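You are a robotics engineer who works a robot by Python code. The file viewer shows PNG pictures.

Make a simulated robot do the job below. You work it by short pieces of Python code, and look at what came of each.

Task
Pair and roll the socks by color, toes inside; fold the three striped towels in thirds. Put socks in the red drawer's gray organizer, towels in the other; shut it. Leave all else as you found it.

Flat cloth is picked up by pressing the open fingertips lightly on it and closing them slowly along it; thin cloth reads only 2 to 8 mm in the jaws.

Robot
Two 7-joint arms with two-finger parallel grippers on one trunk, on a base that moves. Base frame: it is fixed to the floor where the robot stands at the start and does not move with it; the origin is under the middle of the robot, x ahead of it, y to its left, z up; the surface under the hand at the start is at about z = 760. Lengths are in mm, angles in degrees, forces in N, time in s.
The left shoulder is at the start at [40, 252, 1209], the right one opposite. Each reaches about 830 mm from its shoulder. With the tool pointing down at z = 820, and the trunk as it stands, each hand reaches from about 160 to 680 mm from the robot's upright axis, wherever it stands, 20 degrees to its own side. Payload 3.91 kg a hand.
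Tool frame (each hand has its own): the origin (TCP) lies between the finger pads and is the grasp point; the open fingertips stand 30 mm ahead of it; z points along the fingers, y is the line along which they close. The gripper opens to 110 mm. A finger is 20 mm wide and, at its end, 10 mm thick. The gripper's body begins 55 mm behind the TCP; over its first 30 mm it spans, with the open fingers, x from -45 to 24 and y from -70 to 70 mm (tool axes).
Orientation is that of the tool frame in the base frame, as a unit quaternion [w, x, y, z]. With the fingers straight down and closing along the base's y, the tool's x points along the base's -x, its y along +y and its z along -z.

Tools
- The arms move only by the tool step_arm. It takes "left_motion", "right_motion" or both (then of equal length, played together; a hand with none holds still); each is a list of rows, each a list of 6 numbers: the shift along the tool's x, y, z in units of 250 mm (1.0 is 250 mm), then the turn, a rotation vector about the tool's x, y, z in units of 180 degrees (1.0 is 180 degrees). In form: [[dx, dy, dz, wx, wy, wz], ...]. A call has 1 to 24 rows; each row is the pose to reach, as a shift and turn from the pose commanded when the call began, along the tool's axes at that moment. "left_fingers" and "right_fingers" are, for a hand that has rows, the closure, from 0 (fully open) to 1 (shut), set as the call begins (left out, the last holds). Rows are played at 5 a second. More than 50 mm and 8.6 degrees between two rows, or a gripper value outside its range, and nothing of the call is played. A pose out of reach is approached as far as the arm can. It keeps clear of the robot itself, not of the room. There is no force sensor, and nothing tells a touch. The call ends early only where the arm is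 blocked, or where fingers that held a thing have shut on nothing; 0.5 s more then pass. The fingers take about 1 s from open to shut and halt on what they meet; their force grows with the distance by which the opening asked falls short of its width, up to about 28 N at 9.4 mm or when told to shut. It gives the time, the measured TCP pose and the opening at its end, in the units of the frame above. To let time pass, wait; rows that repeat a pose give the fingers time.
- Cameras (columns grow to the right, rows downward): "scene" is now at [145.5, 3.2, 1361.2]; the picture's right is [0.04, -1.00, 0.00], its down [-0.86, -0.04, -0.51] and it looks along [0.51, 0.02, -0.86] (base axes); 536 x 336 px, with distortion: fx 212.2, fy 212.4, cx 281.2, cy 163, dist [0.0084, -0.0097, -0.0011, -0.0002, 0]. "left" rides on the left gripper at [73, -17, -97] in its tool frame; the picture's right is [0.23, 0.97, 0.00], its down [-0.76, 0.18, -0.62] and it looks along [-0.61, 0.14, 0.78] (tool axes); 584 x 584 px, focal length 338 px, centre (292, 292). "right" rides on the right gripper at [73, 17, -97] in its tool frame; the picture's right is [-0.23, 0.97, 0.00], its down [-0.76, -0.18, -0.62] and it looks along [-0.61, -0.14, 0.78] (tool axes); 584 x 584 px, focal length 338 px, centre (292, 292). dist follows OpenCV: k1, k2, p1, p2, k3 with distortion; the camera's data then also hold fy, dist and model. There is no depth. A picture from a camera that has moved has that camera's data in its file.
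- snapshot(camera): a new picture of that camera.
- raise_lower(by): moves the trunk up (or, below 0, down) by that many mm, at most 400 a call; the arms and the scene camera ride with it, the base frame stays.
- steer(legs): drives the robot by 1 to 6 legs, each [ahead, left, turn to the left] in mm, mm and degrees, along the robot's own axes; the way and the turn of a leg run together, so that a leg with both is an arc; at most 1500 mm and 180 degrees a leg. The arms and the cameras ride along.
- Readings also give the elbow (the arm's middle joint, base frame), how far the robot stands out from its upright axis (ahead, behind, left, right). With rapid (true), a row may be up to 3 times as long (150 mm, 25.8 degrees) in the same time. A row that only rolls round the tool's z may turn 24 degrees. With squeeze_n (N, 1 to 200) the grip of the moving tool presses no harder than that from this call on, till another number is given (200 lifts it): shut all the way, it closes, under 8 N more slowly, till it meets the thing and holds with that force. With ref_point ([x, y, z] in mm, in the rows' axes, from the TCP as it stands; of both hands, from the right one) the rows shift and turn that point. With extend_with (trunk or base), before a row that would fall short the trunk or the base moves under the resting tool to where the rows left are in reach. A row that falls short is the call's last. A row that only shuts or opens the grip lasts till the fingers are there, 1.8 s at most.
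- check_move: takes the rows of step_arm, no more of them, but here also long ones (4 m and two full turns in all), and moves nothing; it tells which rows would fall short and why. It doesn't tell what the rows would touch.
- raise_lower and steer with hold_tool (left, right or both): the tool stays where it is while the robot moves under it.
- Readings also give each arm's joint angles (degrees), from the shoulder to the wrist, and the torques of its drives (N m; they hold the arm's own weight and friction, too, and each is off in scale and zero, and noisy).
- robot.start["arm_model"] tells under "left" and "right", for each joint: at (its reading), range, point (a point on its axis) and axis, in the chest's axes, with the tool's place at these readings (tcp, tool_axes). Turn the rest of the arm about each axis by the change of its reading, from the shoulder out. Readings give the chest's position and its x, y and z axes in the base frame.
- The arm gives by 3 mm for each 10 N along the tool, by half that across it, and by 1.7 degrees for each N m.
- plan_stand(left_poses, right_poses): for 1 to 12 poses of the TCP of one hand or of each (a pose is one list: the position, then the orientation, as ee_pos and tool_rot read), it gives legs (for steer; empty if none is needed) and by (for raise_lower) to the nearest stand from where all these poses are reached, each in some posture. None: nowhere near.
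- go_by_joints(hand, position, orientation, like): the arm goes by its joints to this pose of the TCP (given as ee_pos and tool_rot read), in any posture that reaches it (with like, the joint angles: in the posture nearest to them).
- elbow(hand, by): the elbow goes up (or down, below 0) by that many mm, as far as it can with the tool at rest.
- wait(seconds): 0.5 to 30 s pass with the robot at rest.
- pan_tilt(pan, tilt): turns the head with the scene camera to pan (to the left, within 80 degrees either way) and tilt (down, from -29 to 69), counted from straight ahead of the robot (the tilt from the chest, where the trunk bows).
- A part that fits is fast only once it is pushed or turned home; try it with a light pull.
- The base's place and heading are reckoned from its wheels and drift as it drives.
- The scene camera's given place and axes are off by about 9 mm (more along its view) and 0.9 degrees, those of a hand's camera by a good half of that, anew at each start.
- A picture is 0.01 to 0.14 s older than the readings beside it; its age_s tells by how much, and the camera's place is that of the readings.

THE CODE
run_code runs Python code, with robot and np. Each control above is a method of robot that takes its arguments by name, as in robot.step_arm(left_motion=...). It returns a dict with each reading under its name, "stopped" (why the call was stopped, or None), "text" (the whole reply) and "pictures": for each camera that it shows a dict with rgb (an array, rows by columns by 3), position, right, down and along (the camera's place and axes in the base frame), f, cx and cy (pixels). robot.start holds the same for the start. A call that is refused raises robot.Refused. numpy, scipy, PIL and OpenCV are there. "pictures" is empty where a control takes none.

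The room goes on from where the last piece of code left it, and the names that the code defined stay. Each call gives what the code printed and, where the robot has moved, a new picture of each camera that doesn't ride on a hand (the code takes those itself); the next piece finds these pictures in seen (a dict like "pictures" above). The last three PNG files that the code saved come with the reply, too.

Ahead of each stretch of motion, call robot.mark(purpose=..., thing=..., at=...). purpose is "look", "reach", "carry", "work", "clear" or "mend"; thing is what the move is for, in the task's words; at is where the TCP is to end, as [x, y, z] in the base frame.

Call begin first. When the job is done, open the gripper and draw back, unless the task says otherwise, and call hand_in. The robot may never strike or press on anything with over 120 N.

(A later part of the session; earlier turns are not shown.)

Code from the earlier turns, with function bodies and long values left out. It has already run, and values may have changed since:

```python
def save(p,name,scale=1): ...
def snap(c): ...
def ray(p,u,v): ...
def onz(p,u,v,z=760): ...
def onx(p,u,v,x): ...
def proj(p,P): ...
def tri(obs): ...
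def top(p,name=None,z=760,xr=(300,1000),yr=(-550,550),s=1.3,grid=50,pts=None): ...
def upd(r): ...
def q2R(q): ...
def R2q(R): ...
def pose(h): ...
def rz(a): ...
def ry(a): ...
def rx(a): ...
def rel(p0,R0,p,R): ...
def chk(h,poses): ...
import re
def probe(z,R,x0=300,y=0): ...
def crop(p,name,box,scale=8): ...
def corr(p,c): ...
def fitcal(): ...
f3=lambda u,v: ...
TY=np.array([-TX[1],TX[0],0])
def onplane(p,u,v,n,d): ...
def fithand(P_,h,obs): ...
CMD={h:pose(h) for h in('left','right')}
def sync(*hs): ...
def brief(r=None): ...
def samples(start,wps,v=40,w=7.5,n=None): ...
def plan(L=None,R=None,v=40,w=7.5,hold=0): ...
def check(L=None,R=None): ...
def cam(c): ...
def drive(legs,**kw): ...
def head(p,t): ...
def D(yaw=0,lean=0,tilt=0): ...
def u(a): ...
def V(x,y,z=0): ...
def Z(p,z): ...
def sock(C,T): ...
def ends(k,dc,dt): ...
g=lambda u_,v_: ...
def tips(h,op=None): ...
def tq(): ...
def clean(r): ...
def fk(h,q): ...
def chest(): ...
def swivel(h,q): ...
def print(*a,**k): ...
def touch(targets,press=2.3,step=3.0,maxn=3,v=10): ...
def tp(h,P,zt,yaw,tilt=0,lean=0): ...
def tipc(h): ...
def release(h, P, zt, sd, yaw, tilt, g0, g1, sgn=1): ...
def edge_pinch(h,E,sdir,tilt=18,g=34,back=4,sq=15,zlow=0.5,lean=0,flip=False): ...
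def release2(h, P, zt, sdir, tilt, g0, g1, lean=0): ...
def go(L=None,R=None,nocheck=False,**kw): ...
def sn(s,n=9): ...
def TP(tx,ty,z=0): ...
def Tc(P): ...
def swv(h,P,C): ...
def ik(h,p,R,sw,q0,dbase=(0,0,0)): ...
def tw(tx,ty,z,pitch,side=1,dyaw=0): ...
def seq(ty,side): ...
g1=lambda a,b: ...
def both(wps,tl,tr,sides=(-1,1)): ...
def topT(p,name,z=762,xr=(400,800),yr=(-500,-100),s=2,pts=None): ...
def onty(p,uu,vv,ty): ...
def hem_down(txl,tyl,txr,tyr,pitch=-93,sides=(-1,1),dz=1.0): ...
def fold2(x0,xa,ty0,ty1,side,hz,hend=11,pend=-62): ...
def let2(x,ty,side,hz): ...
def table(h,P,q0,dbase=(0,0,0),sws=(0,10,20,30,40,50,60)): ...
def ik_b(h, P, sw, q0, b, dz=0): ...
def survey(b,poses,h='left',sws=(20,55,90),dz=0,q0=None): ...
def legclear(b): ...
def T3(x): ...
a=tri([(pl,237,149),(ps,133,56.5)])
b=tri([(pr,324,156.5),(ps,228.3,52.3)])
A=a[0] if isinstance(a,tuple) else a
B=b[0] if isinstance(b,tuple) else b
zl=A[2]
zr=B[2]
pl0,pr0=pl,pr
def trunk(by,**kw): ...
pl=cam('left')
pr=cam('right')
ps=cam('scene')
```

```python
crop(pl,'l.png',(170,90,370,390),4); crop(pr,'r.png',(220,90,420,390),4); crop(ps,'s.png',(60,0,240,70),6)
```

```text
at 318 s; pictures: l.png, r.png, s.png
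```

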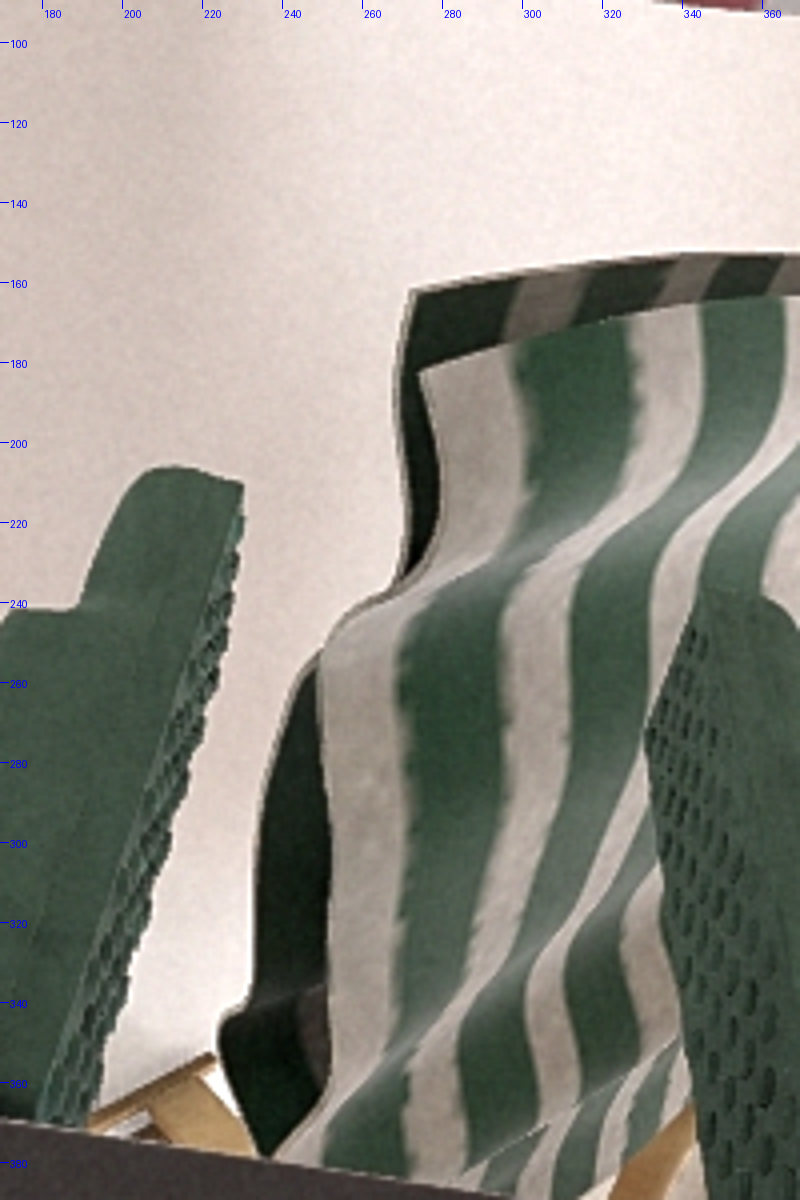

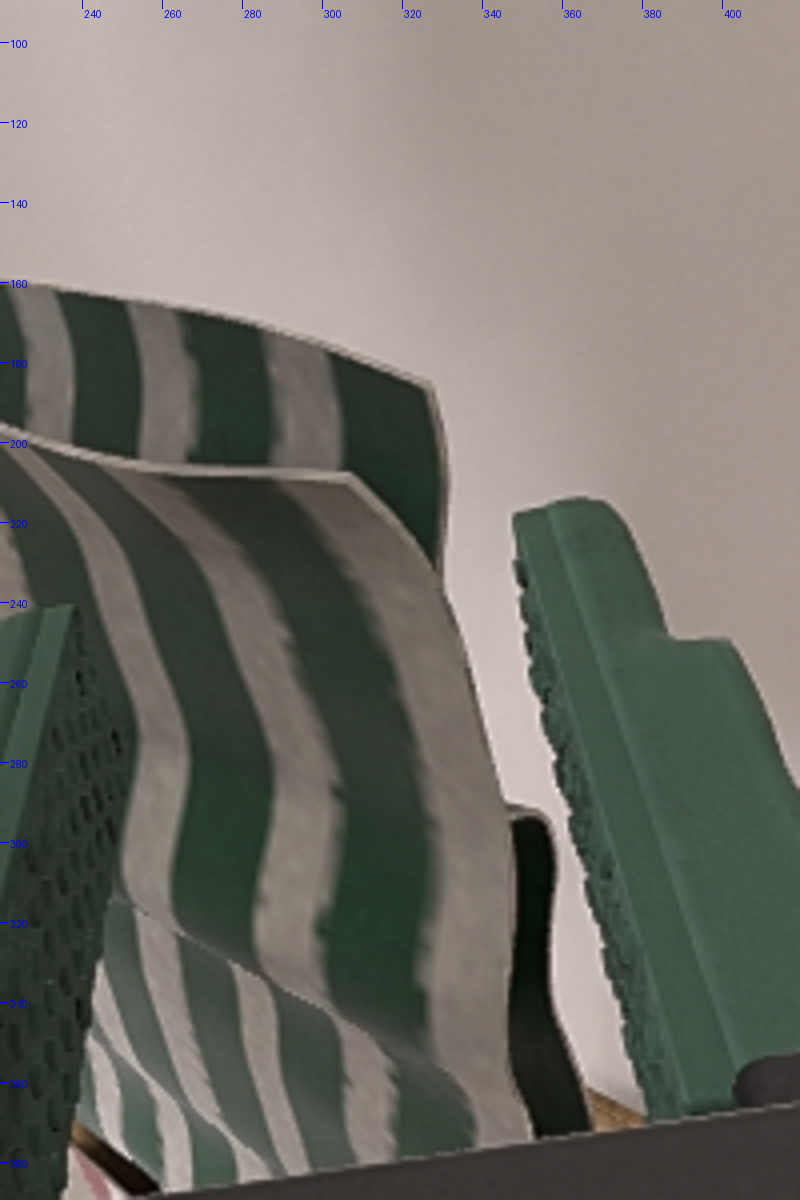

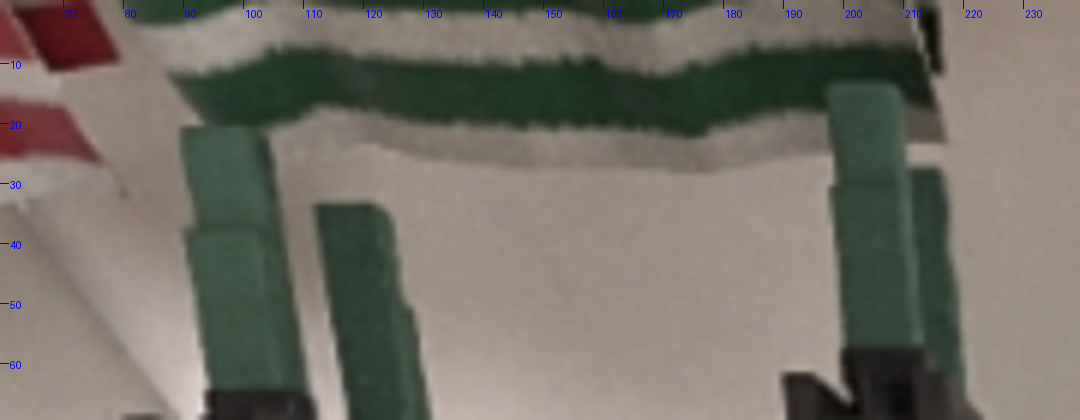

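```python
for nm,o in dict(FL=[(pl0,237,149),(pl,274.5,182)],BL=[(pl0,238.5,135.5),(pl,272.5,161.5)],FR=[(pr0,324,156.5),(pr,307,207.5)],BR=[(pr0,340,143),(pr,327.5,185)]).items():
    P,e=tri(o); print(nm,Tc(P).round(1),e)
P,e=tri([(pr0,324,156.5),(pr,307,207.5),(ps,217.2,23.3)]); print('FR3',Tc(P).round(1),e)
P,e=tri([(pr0,340,143),(pr,327.5,185),(ps,216.8,11.8)]); print('BR3',Tc(P).round(1),e)
for h,p in(('left',pl),('right',pr)):
    pp,R=pose(h)
    for s in(-1,1):
        for a in(10,-10):
            q=pp+R.apply((a,s*22,30)); print(h,s,a,Tc(q).round(1),proj(p,q).round(1))
# hem curves by matching rays of the two views
def curve(p0,c0,p1,c1):
    c0=np.array(c0,float); t=np.linspace(0,len(c0)-1,400); cc=np.stack([np.interp(t,range(len(c0)),c0[:,i]) for i in(0,1)],1)
    for uv in c1:
        best=min(((tri([(p0,*a),(p1,*uv)])) for a in cc[::2]),key=lambda r:r[1][0]); print('  ',uv,Tc(best[0]).round(0),best[1])
print('R front'); curve(pr0,[(324,156.5),(336,170),(343,184),(347,198),(350,214),(353,250),(355,280)],pr,[(320,221),(330,236),(338,260),(345,288)])
print('L front'); curve(pl0,[(237,149),(237.5,160),(239,172),(240,185),(238,194),(232,201),(225,209),(223,230),(225,280)],pl,[(278,200),(279,218),(275,230),(264,238),(253,247),(249,260)])
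```

```text
FL [ 780.4   87.3 1113.7] [0.6, 0.6]
BL [ 797.8   86.9 1128.4] [0.3, 0.3]
FR [ 781.1 -132.  1119.6] [0.2, 0.2]
BR [ 808.4 -128.1 1132.2] [0.3, 0.3]
FR3 [ 775.3 -135.8 1113.5] [1.0, 0.5, 0.9]
BR3 [ 799.2 -133.6 1123.8] [1.8, 0.8, 2.3]
left -1 10 [ 785.6   75.9 1099.4] [232.7 207. ]
left -1 -10 [ 785.6   55.9 1099.5] [226.5 251. ]
left 1 10 [ 754.4   76.2 1130.4] [343.3 231.7]
left 1 -10 [ 754.3   56.2 1130.5] [328.1 271.7]
right -1 10 [ 754.2 -129.5 1134.4] [237.6 237.5]
right -1 -10 [ 754.2 -109.5 1134.4] [252.2 276.1]
right 1 10 [ 785.2 -129.5 1103.2] [345.  214.9]
right 1 -10 [ 785.1 -109.5 1103.2] [351.1 257.1]
R front
   (320, 221) [ 784. -125. 1116.] [0.0, 0.0]
   (330, 236) [ 790. -114. 1118.] [0.0, 0.0]
   (338, 260) [ 795.  -96. 1121.] [0.0, 0.0]
   (345, 288) [ 832.  -38. 1154.] [0.0, 0.0]
L front
   (278, 200) [ 775.   82. 1112.] [0.0, 0.0]
   (279, 218) [ 772.   76. 1111.] [0.0, 0.0]
   (275, 230) [ 774.   69. 1113.] [0.0, 0.0]
   (264, 238) [ 781.   62. 1115.] [0.0, 0.0]
   (253, 247) [ 792.   48. 1121.] [0.1, 0.1]
   (249, 260) [ 799.   34. 1127.] [0.0, 0.0]
at 318 s; pictures: none, as the robot has not moved
```

```python
robot.mark(purpose='reach',thing='green striped towel',at=TP(757,-24,1115).tolist())
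go([tw(773,71,1118,45,-1),tw(773.5,71,1131,45,-1),tw(776,71,1135,45,-1)],[tw(779,-119,1120,45,1),tw(779.5,-119,1133,45,1),tw(781,-119,1137,45,1)],v=7,quiet=True)
pl1=cam('left'); pr1=cam('right')
go([CMD['left']],[CMD['right']],lf=0,rf=0,squeeze_n=20,hold=1)
pl=cam('left'); pr=cam('right'); ps=cam('scene')
crop(pl,'l.png',(170,110,410,370),3); crop(pr,'r.png',(180,110,420,370),3); crop(ps,'s.png',(60,0,240,70),6)
```

```text
l pos [ 747.   126.2 1113.1] err [-0.6  0.1 -0.7] rot 0.4 open 2.0 elb [409.9, 309.8, 1107.1] q [112, 55, -111, 103, -64, -85, 42]
r pos [ 766.2  -62.9 1115.4] err [-0.3  0.1 -0.4] rot 0.4 open 7.7 elb [490.1, -347.1, 996.1] q [89, -13, -77, 57, -80, -71, 19]
 t 321.6 base [137.6, -200.8, 0.5] out [660.0, 290.0, 580.0, 320.0] L elbow-wall 106 stopped None
at 322 s; pictures: scene, l.png, r.png, s.png
```

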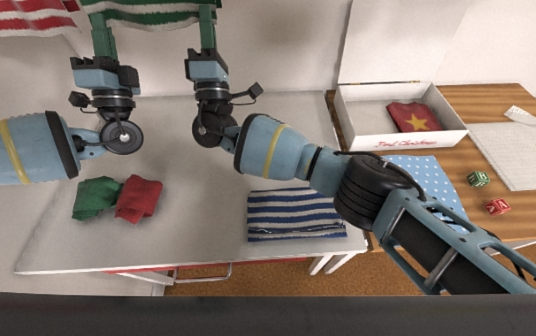

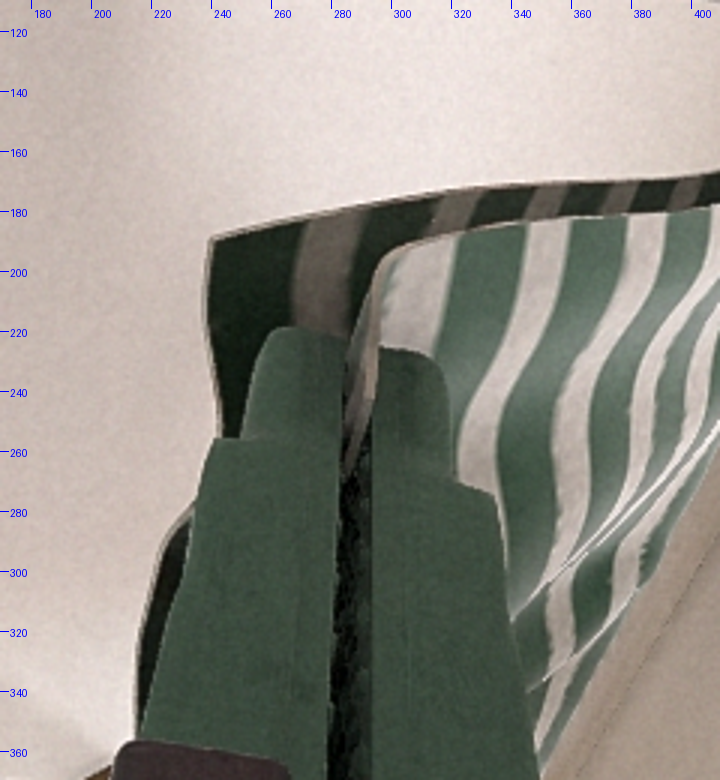

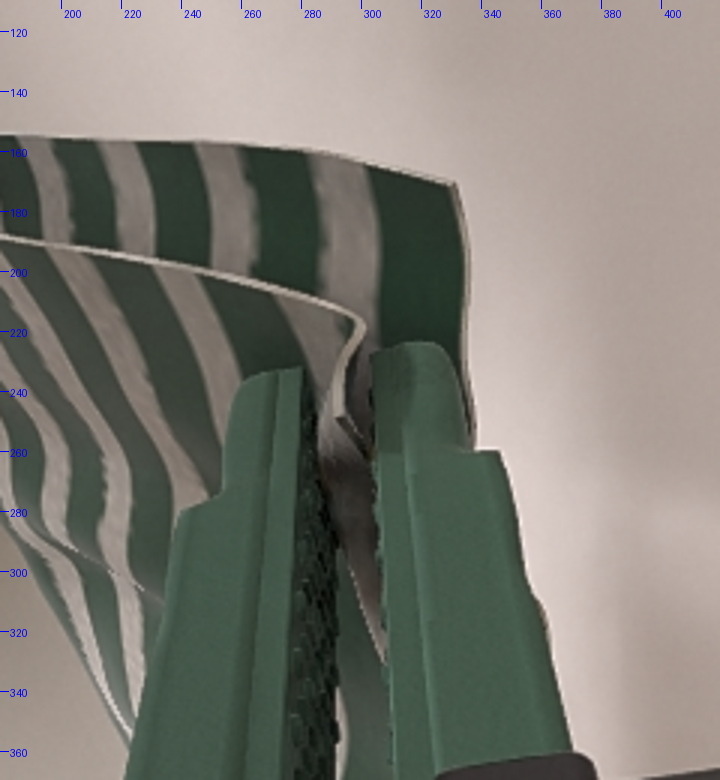

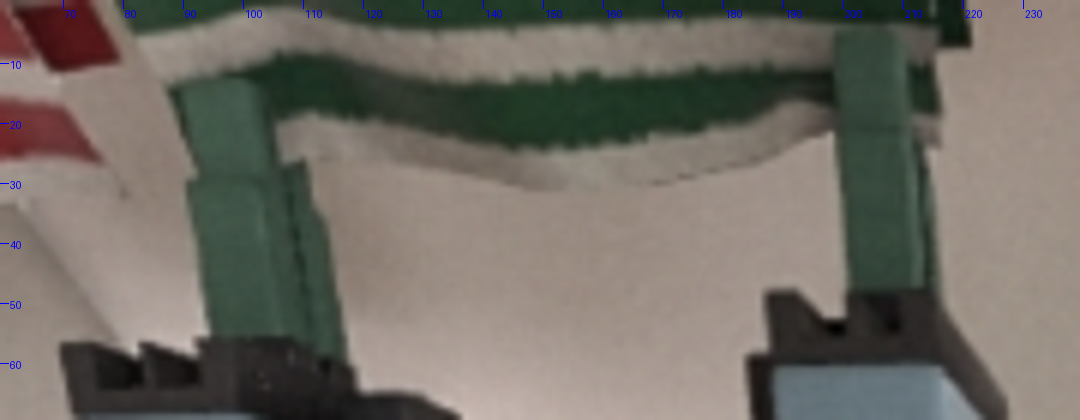

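```python
robot.mark(purpose='carry',thing='green striped towel',at=TP(660,-90,1330).tolist())
upd(robot.elbow(hand='left',by=-120)); brief()
def both2(wps,wid,sides=(-1,1)):
    return [tw(x,c+wid/2,z+2.5,p,sides[0]) for x,c,z,p in wps],[tw(x,c-wid/2,z-2.5,p,sides[1]) for x,c,z,p in wps]
L,R=both2([(728,-36,1175,43),(678,-80,1300,40)],200)
go(L,R,v=25,squeeze_n=28)
pl=cam('left'); pr=cam('right'); ps=cam('scene')
save(pl,'l.png',1.3); save(pr,'r.png',1.3)
```

```text
l pos [ 747.2  126.7 1112.8] err [-0.4  0.6 -1. ] rot 0.4 open 2.0 elb [367.0, 302.9, 989.1] q [72, 53, -57, 103, -80, -60, 34]
r pos [ 766.2  -62.9 1115.5] err [-0.3  0.1 -0.3] rot 0.4 open 7.7 elb [491.1, -347.3, 995.0] q [90, -13, -77, 58, -80, -71, 19]
 t 323.6 base [137.6, -200.8, 0.5] out [660.0, 290.0, 580.0, 320.0] L elbow-wall 110 stopped None
l pos [ 651.8   68.5 1282.4] err [ 0.   0.6 -0.8] rot 0.1 open 1.9 elb [383.1, 317.1, 1047.1] q [86, 56, -49, 134, -38, -65, -8]
r pos [ 666.3 -131.3 1277.8] err [-0.1  0.2 -0.4] rot 0.2 open 2.4 elb [515.0, -416.0, 1014.0] q [93, -1, -64, 104, -56, -72, -24]
 t 326.0 base [137.6, -200.8, 0.5] out [560.0, 290.0, 590.0, 320.0] L elbow-wall 97 stopped None
at 326 s; pictures: scene, l.png, r.png
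```

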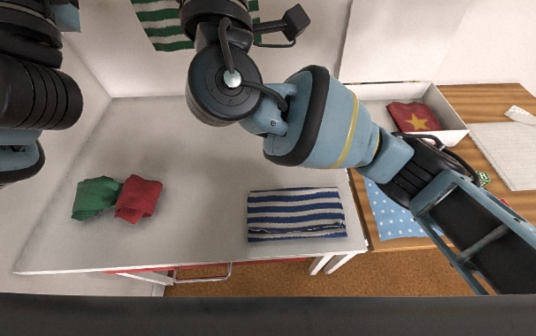

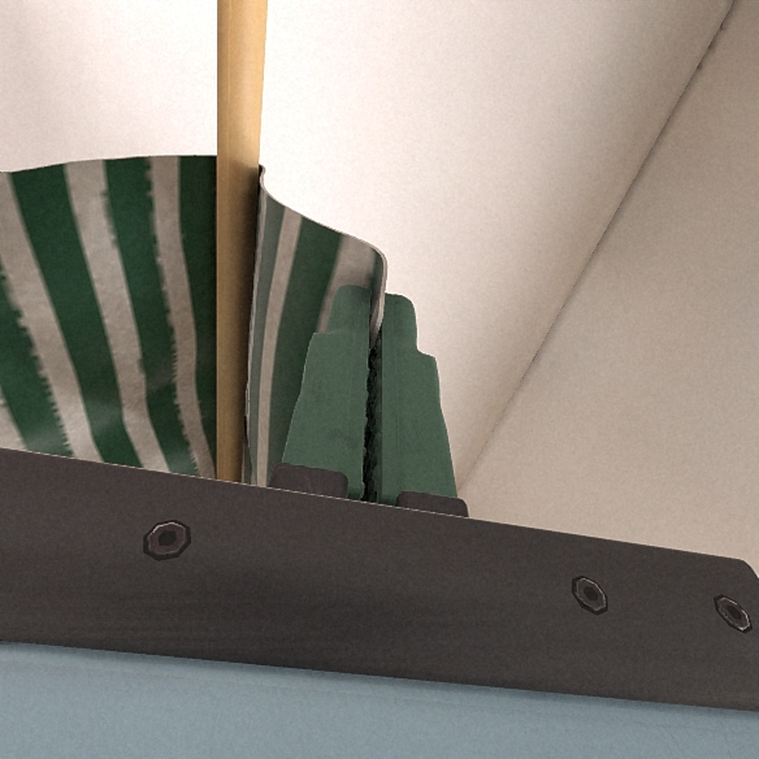

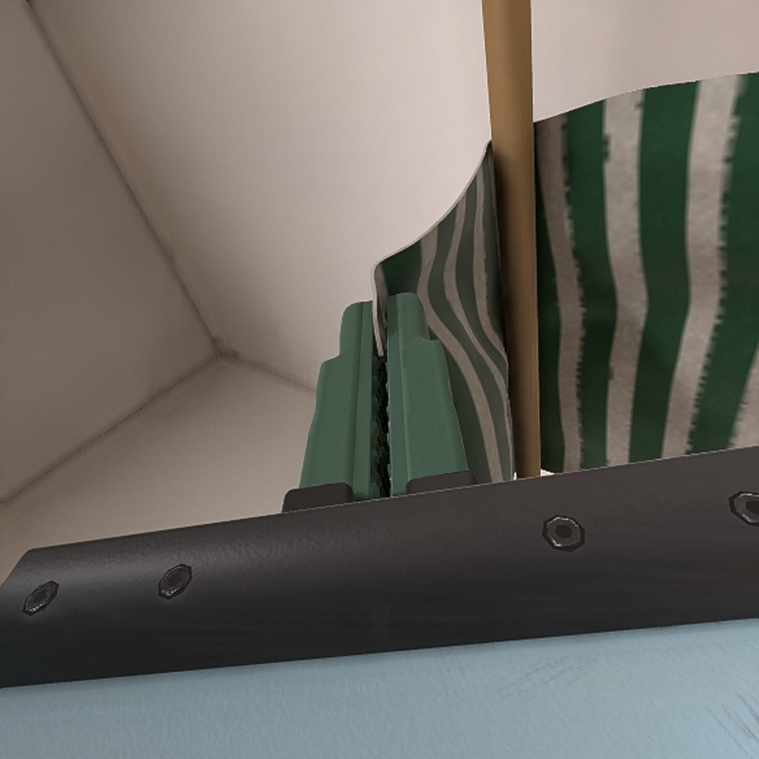

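```python
topT(ps,'t0.png',z=766,xr=(380,800),yr=(-480,-60),s=2)
robot.mark(purpose='carry',thing='green striped towel',at=TP(695,-285,1200).tolist())
trunk(65)
L,R=both2([(668,-165,1510,40),(690,-245,1730,35),(695,-283,1450,15),(722,-285,1190,-25)],203)
go(L,R,v=36,w=7)
pl=cam('left'); pr=cam('right'); ps=cam('scene')
save(pl,'l.png',1.3); save(pr,'r.png',1.3)
```

```text
['trunk travel left (down, up): [-464.0, 50.0]', 'chest position: [161.3, -200.9, 1214.8]', 'chest axes: [[0.9496, 0.0091, -0.3132], [-0.0097, 1.0, -0.0001], [0.3132, 0.0031, 0.9497]]']
l pos [ 652.8   68.8 1346.3] err [0. 0. 0.] rot 0.0 open 1.9 elb [372.9, 238.8, 1014.0] q [58, 36, -23, 129, -37, -47, -28]
r pos [ 667.8 -131.2 1340.9] err [0. 0. 0.] rot 0.0 open 2.4 elb [432.9, -352.9, 1012.1] q [67, -13, -46, 99, -69, -48, -32]
 t 327.5 base [137.6, -200.8, 0.5] out [560.0, 280.0, 510.0, 320.0] L elbow-wall 174 stopped None
l pos [ 706.5 -132.5 1207. ] err [ 0.1 -0.4  1.8] rot 0.3 open 1.9 elb [475.0, 50.1, 1056.0] q [77, 3, -40, 110, -5, -106, -49]
r pos [ 719.8 -334.3 1201.7] err [-1.5  0.3  1.5] rot 0.4 open 2.4 elb [451.0, -458.1, 1010.8] q [67, 3, -21, 117, 1, -99, -70]
 t 334.7 base [137.6, -200.8, 0.5] out [610.0, 280.0, 320.0, 320.0] L elbow-wall 370 stopped None
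at 335 s; pictures: scene, t0.png, l.png, r.png
```

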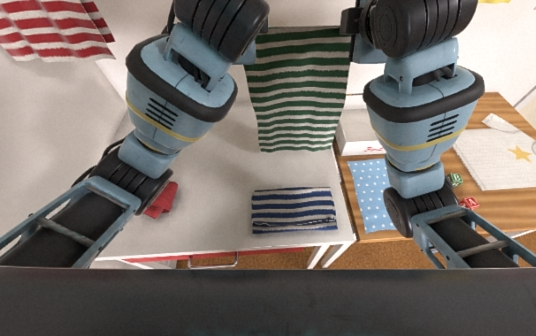

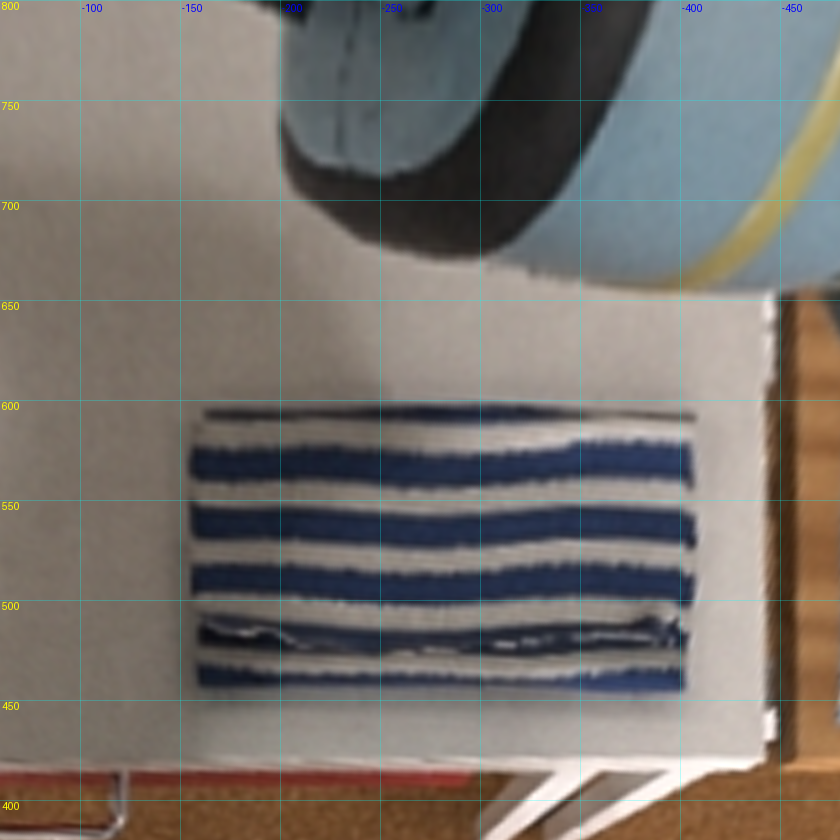

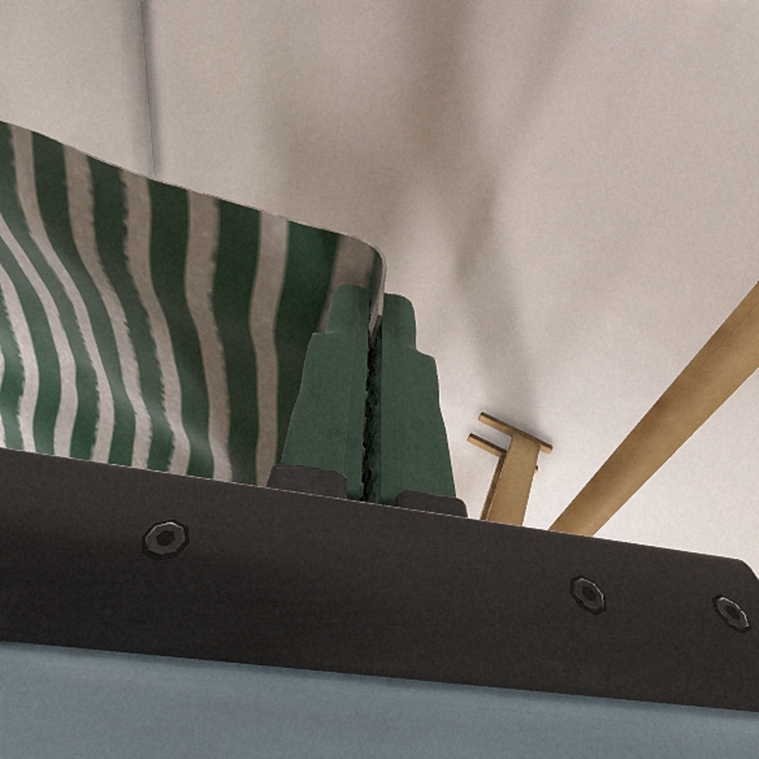

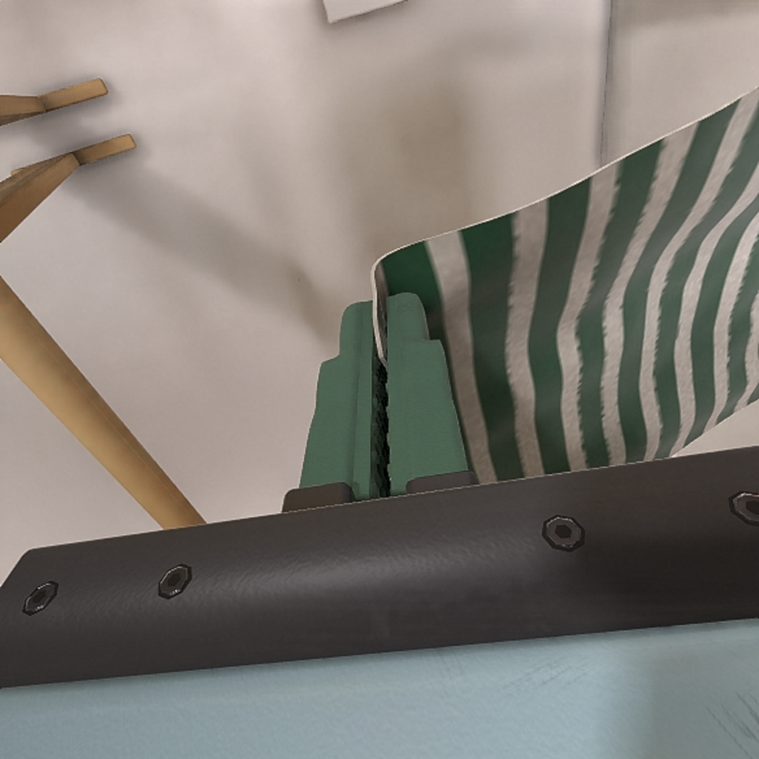

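```python
robot.mark(purpose='work',thing='green striped towel',at=TP(442,-282,916).tolist())
L,R=both2([(716,-283,1166,-28),(690,-282,1133,-34),(580,-282,1023,-54),(441,-282,885,-88)],203)
go(L,R,v=24,w=7)
pl=cam('left'); pr=cam('right'); ps=cam('scene')
topT(ps,'t.png',z=764,xr=(380,800),yr=(-480,-60),s=2); save(pl,'l.png',1.3); save(pr,'r.png',1.3)
```

```text
l pos [ 451.7 -148.2  919.6] err [-0.3 -0.4  2.1] rot 0.3 open 1.9 elb [485.0, 156.8, 1132.0] q [95, 23, -97, 125, 71, -88, 17]
r pos [ 465.5 -350.3  914.8] err [-1.4 -0.1  2.3] rot 0.3 open 2.4 elb [397.9, -646.9, 1041.8] q [68, 41, -69, 133, 62, -104, -11]
 t 340.6 base [137.6, -200.8, 0.5] out [420.0, 280.0, 410.0, 520.0] L elbow-wall 264 stopped None
at 341 s; pictures: scene, t.png, l.png, r.png
```

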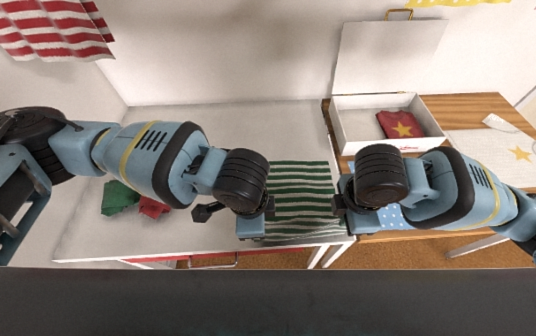

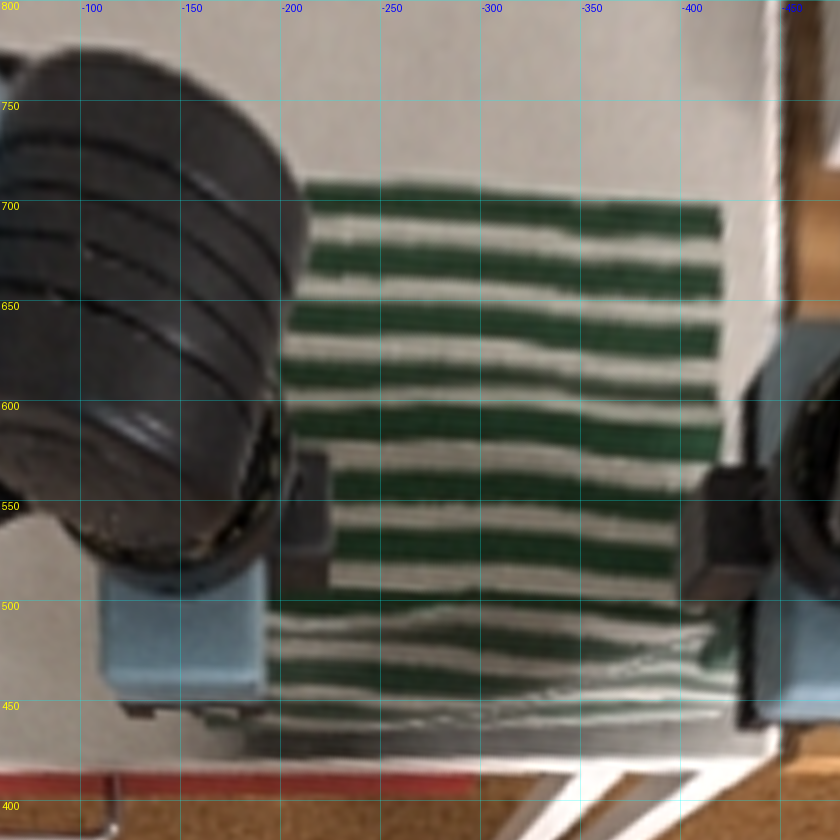

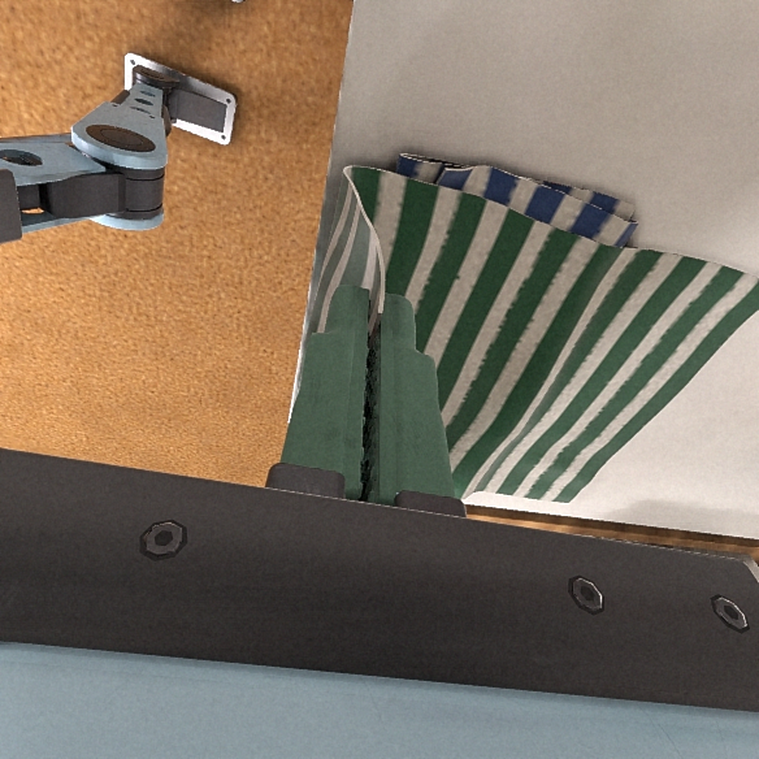

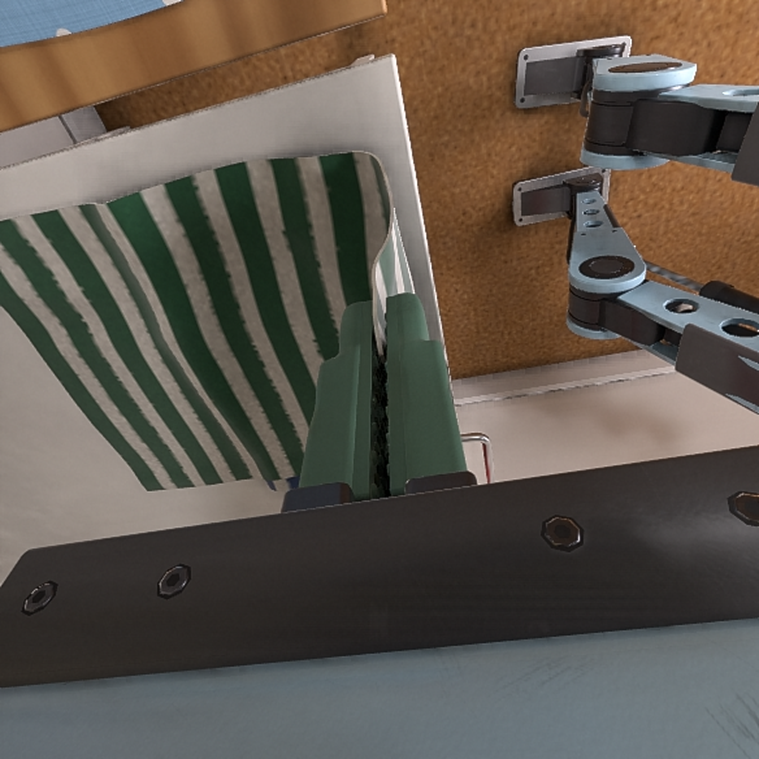

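```python
for uv in((260,152),(295,150),(331,149)): print('hang',Tc(onz(ps,*uv,798)).round(0))
for nm,(a,b,z) in dict(farR=(572,502,765),blueNear=(400,156,772),blueFar=(638,225,772),blueFarB=(633,204,765),g1=(440,184,778),g2=(600,243,776),g3=(700,260,765),J=(346,168,785)).items(): print('L',nm,Tc(onz(pl,*g(a,b),z)).round(0))
for nm,(a,b,z) in dict(farL=(146,491,760),g1=(350,153,772),g2=(160,183,772),g3=(30,215,760)).items(): print('R',nm,Tc(onz(pr,*g(a,b),z)).round(0))
```

```text
hang [ 724. -185.  798.]
hang [ 725. -306.  798.]
hang [ 722. -431.  798.]
L farR [ 693. -413.  765.]
L blueNear [ 452. -159.  772.]
L blueFar [ 589. -162.  772.]
L blueFarB [ 584. -154.  765.]
L g1 [ 474. -165.  778.]
L g2 [ 571. -175.  776.]
L g3 [ 643. -173.  765.]
L J [ 427. -167.  785.]
R farL [ 716. -178.  760.]
R g1 [ 451. -412.  772.]
R g2 [ 549. -421.  772.]
R g3 [ 637. -420.  760.]
at 341 s; pictures: none, as the robot has not moved
```

```python
crop(pl,'l.png',(220,100,380,330),5); crop(pr,'r.png',(220,100,380,330),5); crop(ps,'s.png',(230,145,360,255),8)
```

```text
at 341 s; pictures: l.png, r.png, s.png
```

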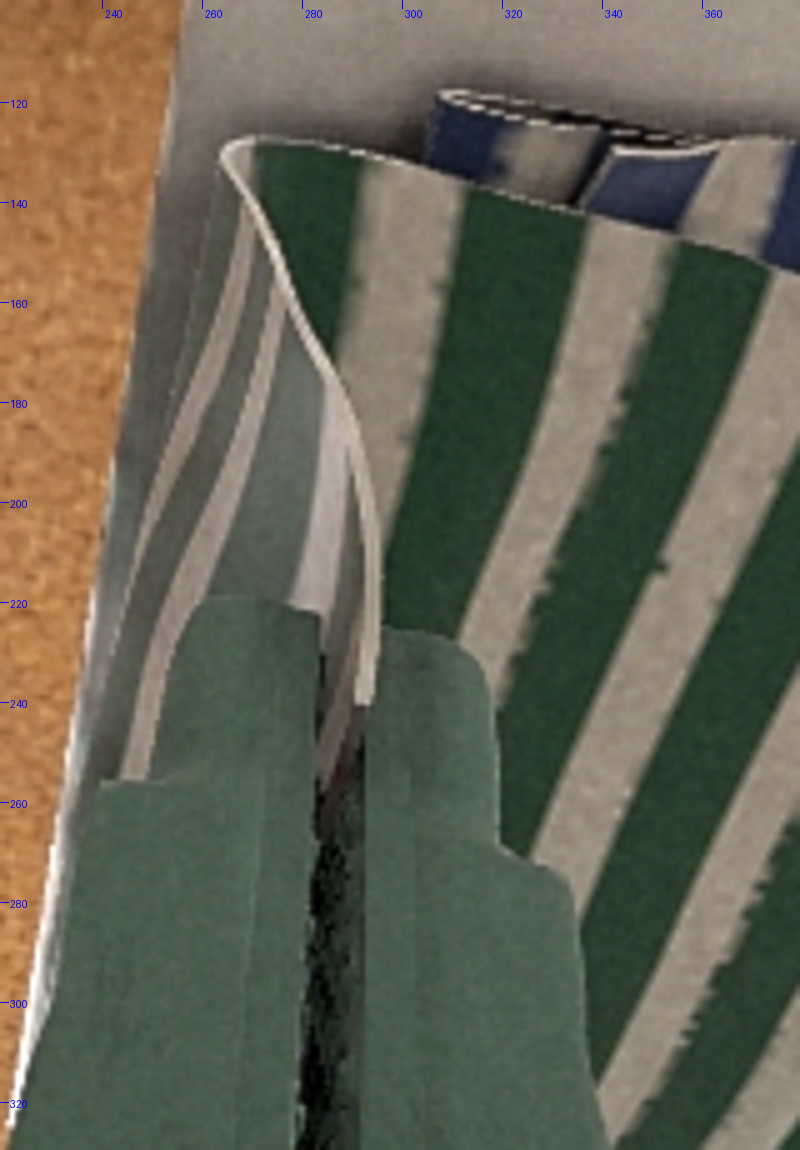

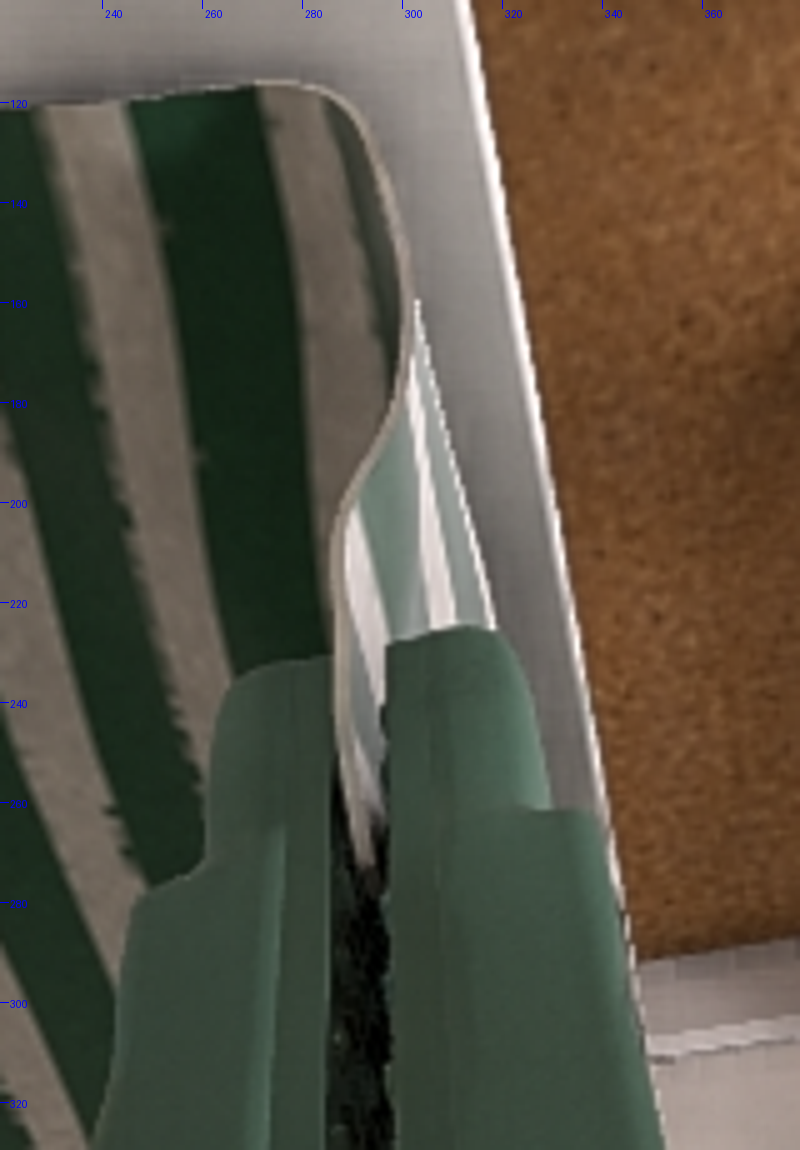

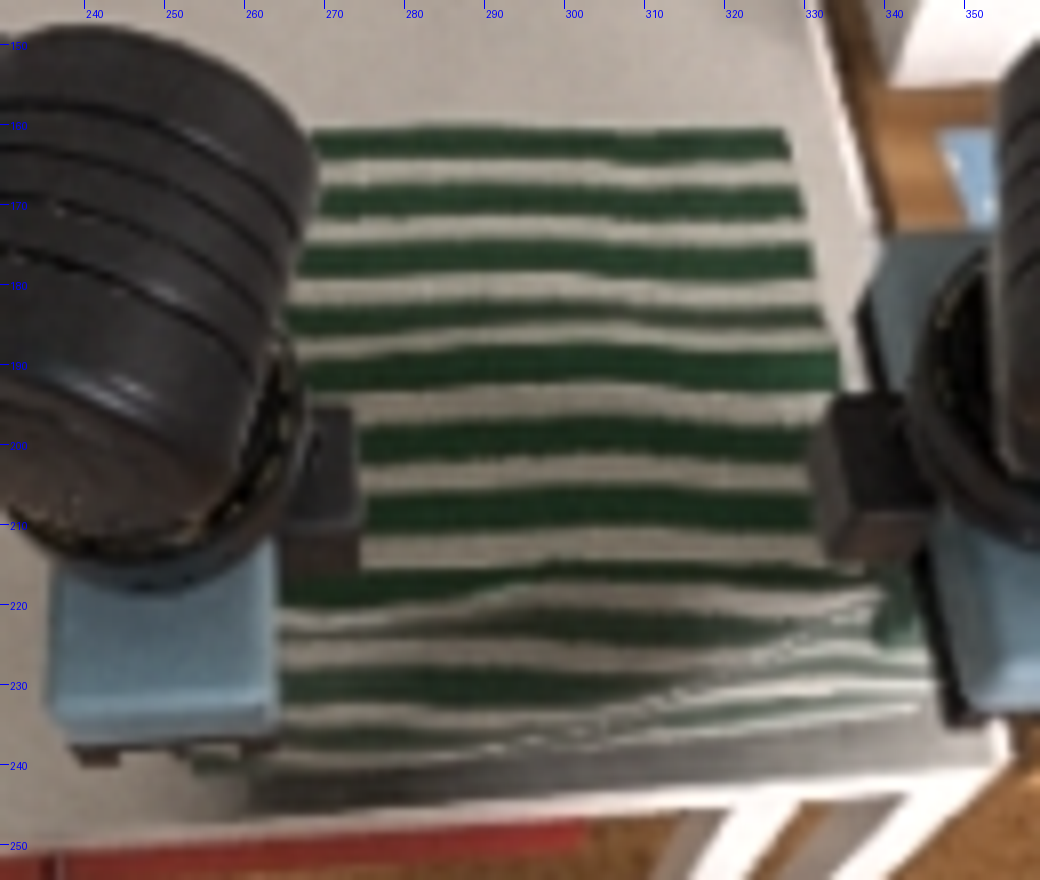

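```python
def both3(wps,wid,sides=(-1,1)):
    return [tw(x,c+wid/2,z+2.5+d/2,p,sides[0]) for x,c,z,p,d in wps],[tw(x,c-wid/2,z-2.5-d/2,p,sides[1]) for x,c,z,p,d in wps]
robot.mark(purpose='mend',thing='green striped towel',at=TP(712,-274,1190).tolist())
L,R=both3([(575,-282,1030,-54,2),(690,-280,1148,-34,6),(738,-274,1172,-26,9)],203)
go(L,R,v=30,w=7.5,hold=2)
ps=cam('scene'); crop(ps,'s.png',(225,120,365,250),8)
for z in(780,):
    print(z,[Tc(onz(ps,*uv,z)).round(0) for uv in((260,152),(331,149))])
```

```text
l pos [ 721.2 -120.6 1193.7] err [-0.6 -0.6  1.5] rot 0.1 open 1.9 elb [480.8, 167.1, 1285.0] q [123, 25, -95, 109, 39, -86, 1]
r pos [ 735.2 -322.1 1179.5] err [-1.4  0.3  1.3] rot 0.2 open 2.4 elb [473.1, -609.0, 1157.1] q [96, 33, -65, 113, 27, -85, -26]
 t 345.0 base [137.6, -200.8, 0.5] out [630.0, 280.0, 420.0, 490.0] L elbow-wall 254 stopped None
780 [array([ 738., -184.,  780.]), array([ 736., -438.,  780.])]
at 345 s; pictures: scene, s.png
```

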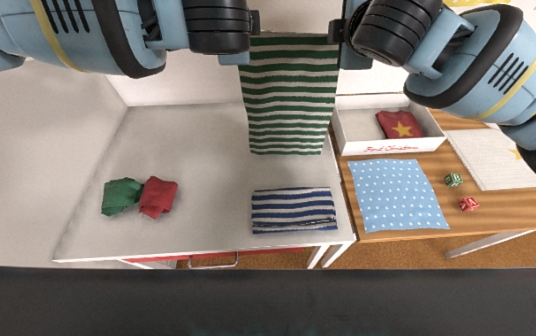

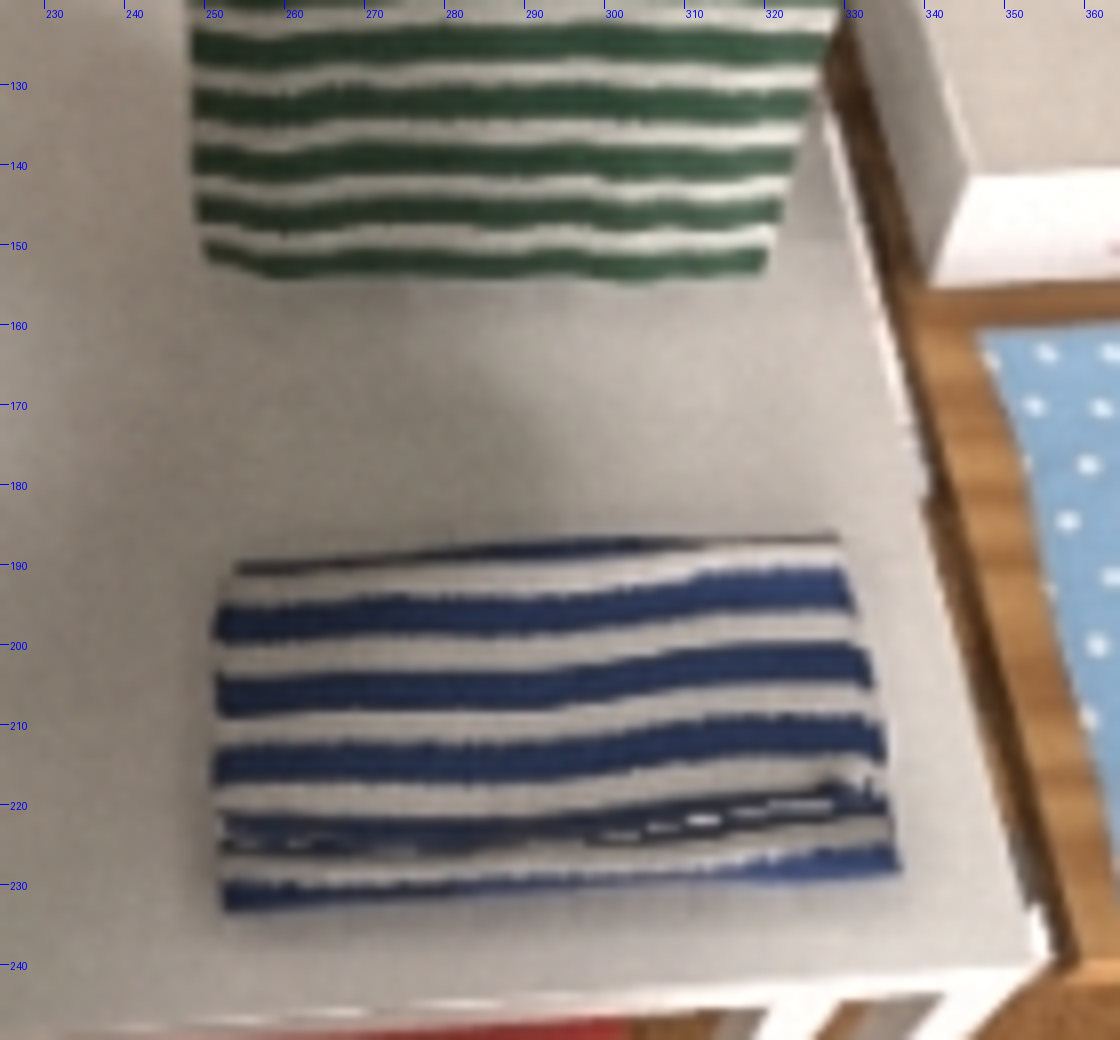

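```python
robot.mark(purpose='work',thing='green striped towel',at=TP(442,-281,912).tolist())
L,R=both3([(737,-281,1158,-27,10),(702,-281,1124,-34,10),(585,-280,1011,-54,7),(440,-280,879,-88,4)],203)
go(L,R,v=24,w=7)
pl=cam('left'); pr=cam('right'); ps=cam('scene')
topT(ps,'t.png',z=764,xr=(380,800),yr=(-480,-60),s=2); save(pl,'l.png',1.3); save(pr,'r.png',1.3)
```

```text
l pos [ 449.3 -146.5  916.2] err [-1.5 -0.6  2.7] rot 0.1 open 1.9 elb [484.1, 159.1, 1128.9] q [94, 23, -97, 126, 70, -88, 17]
r pos [ 464.2 -348.   906.7] err [-1.5  0.3  2.2] rot 0.2 open 2.4 elb [397.0, -646.1, 1040.9] q [68, 41, -70, 132, 60, -103, -11]
 t 349.2 base [137.6, -200.8, 0.5] out [420.0, 280.0, 420.0, 520.0] L elbow-wall 262 stopped None
at 349 s; pictures: scene, t.png, l.png, r.png
```

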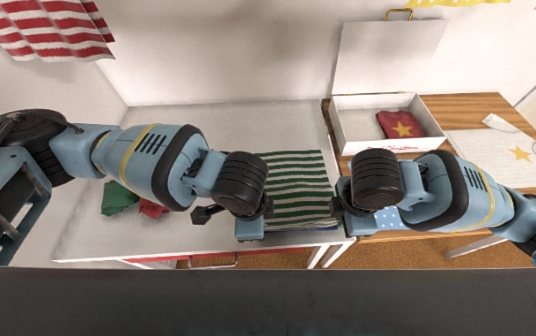

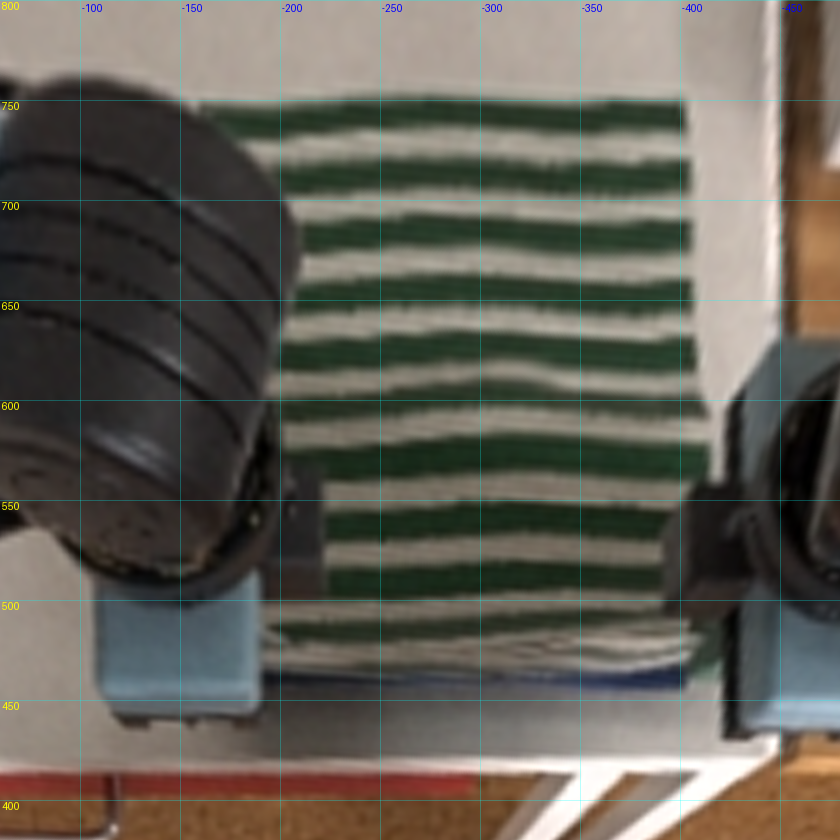

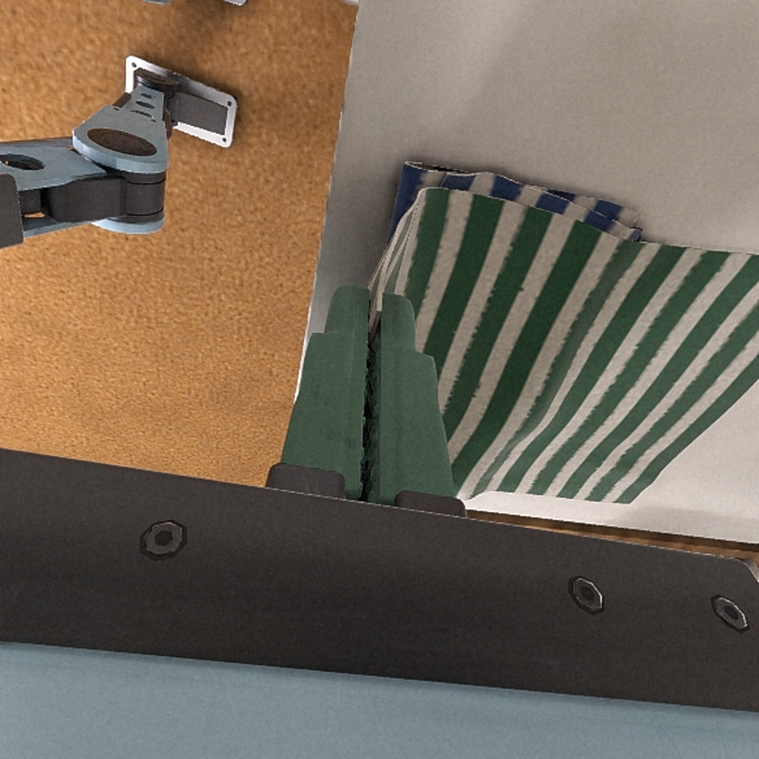

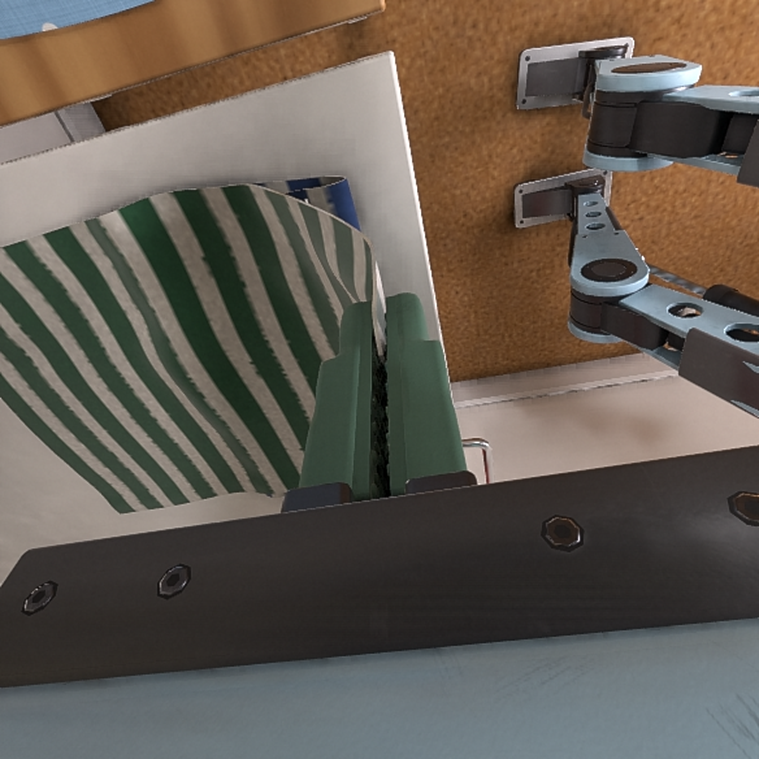

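```python
robot.mark(purpose='work',thing='green striped towel',at=TP(398,-280,920).tolist())
L,R=both3([(400,-280,890,-88,2)],203)
go(L,R,v=10,w=7,hold=1)
pl=cam('left'); pr=cam('right'); ps=cam('scene')
topT(ps,'t.png',z=764,xr=(380,800),yr=(-480,-60),s=2); save(pl,'l.png',1.3); save(pr,'r.png',1.3)
```

```text
l pos [ 408.9 -149.8  925.7] err [-2.1 -1.   2.2] rot 0.3 open 1.9 elb [486.6, 146.8, 1124.9] q [94, 21, -97, 132, 70, -91, 25]
r pos [ 424.  -351.5  919.1] err [-1.8 -0.2  2.6] rot 0.1 open 2.4 elb [398.0, -655.0, 1053.1] q [70, 43, -74, 140, 62, -103, -3]
 t 350.7 base [137.6, -200.8, 0.5] out [420.0, 280.0, 410.0, 530.0] L elbow-wall 274 stopped None
at 351 s; pictures: scene, t.png, l.png, r.png
```

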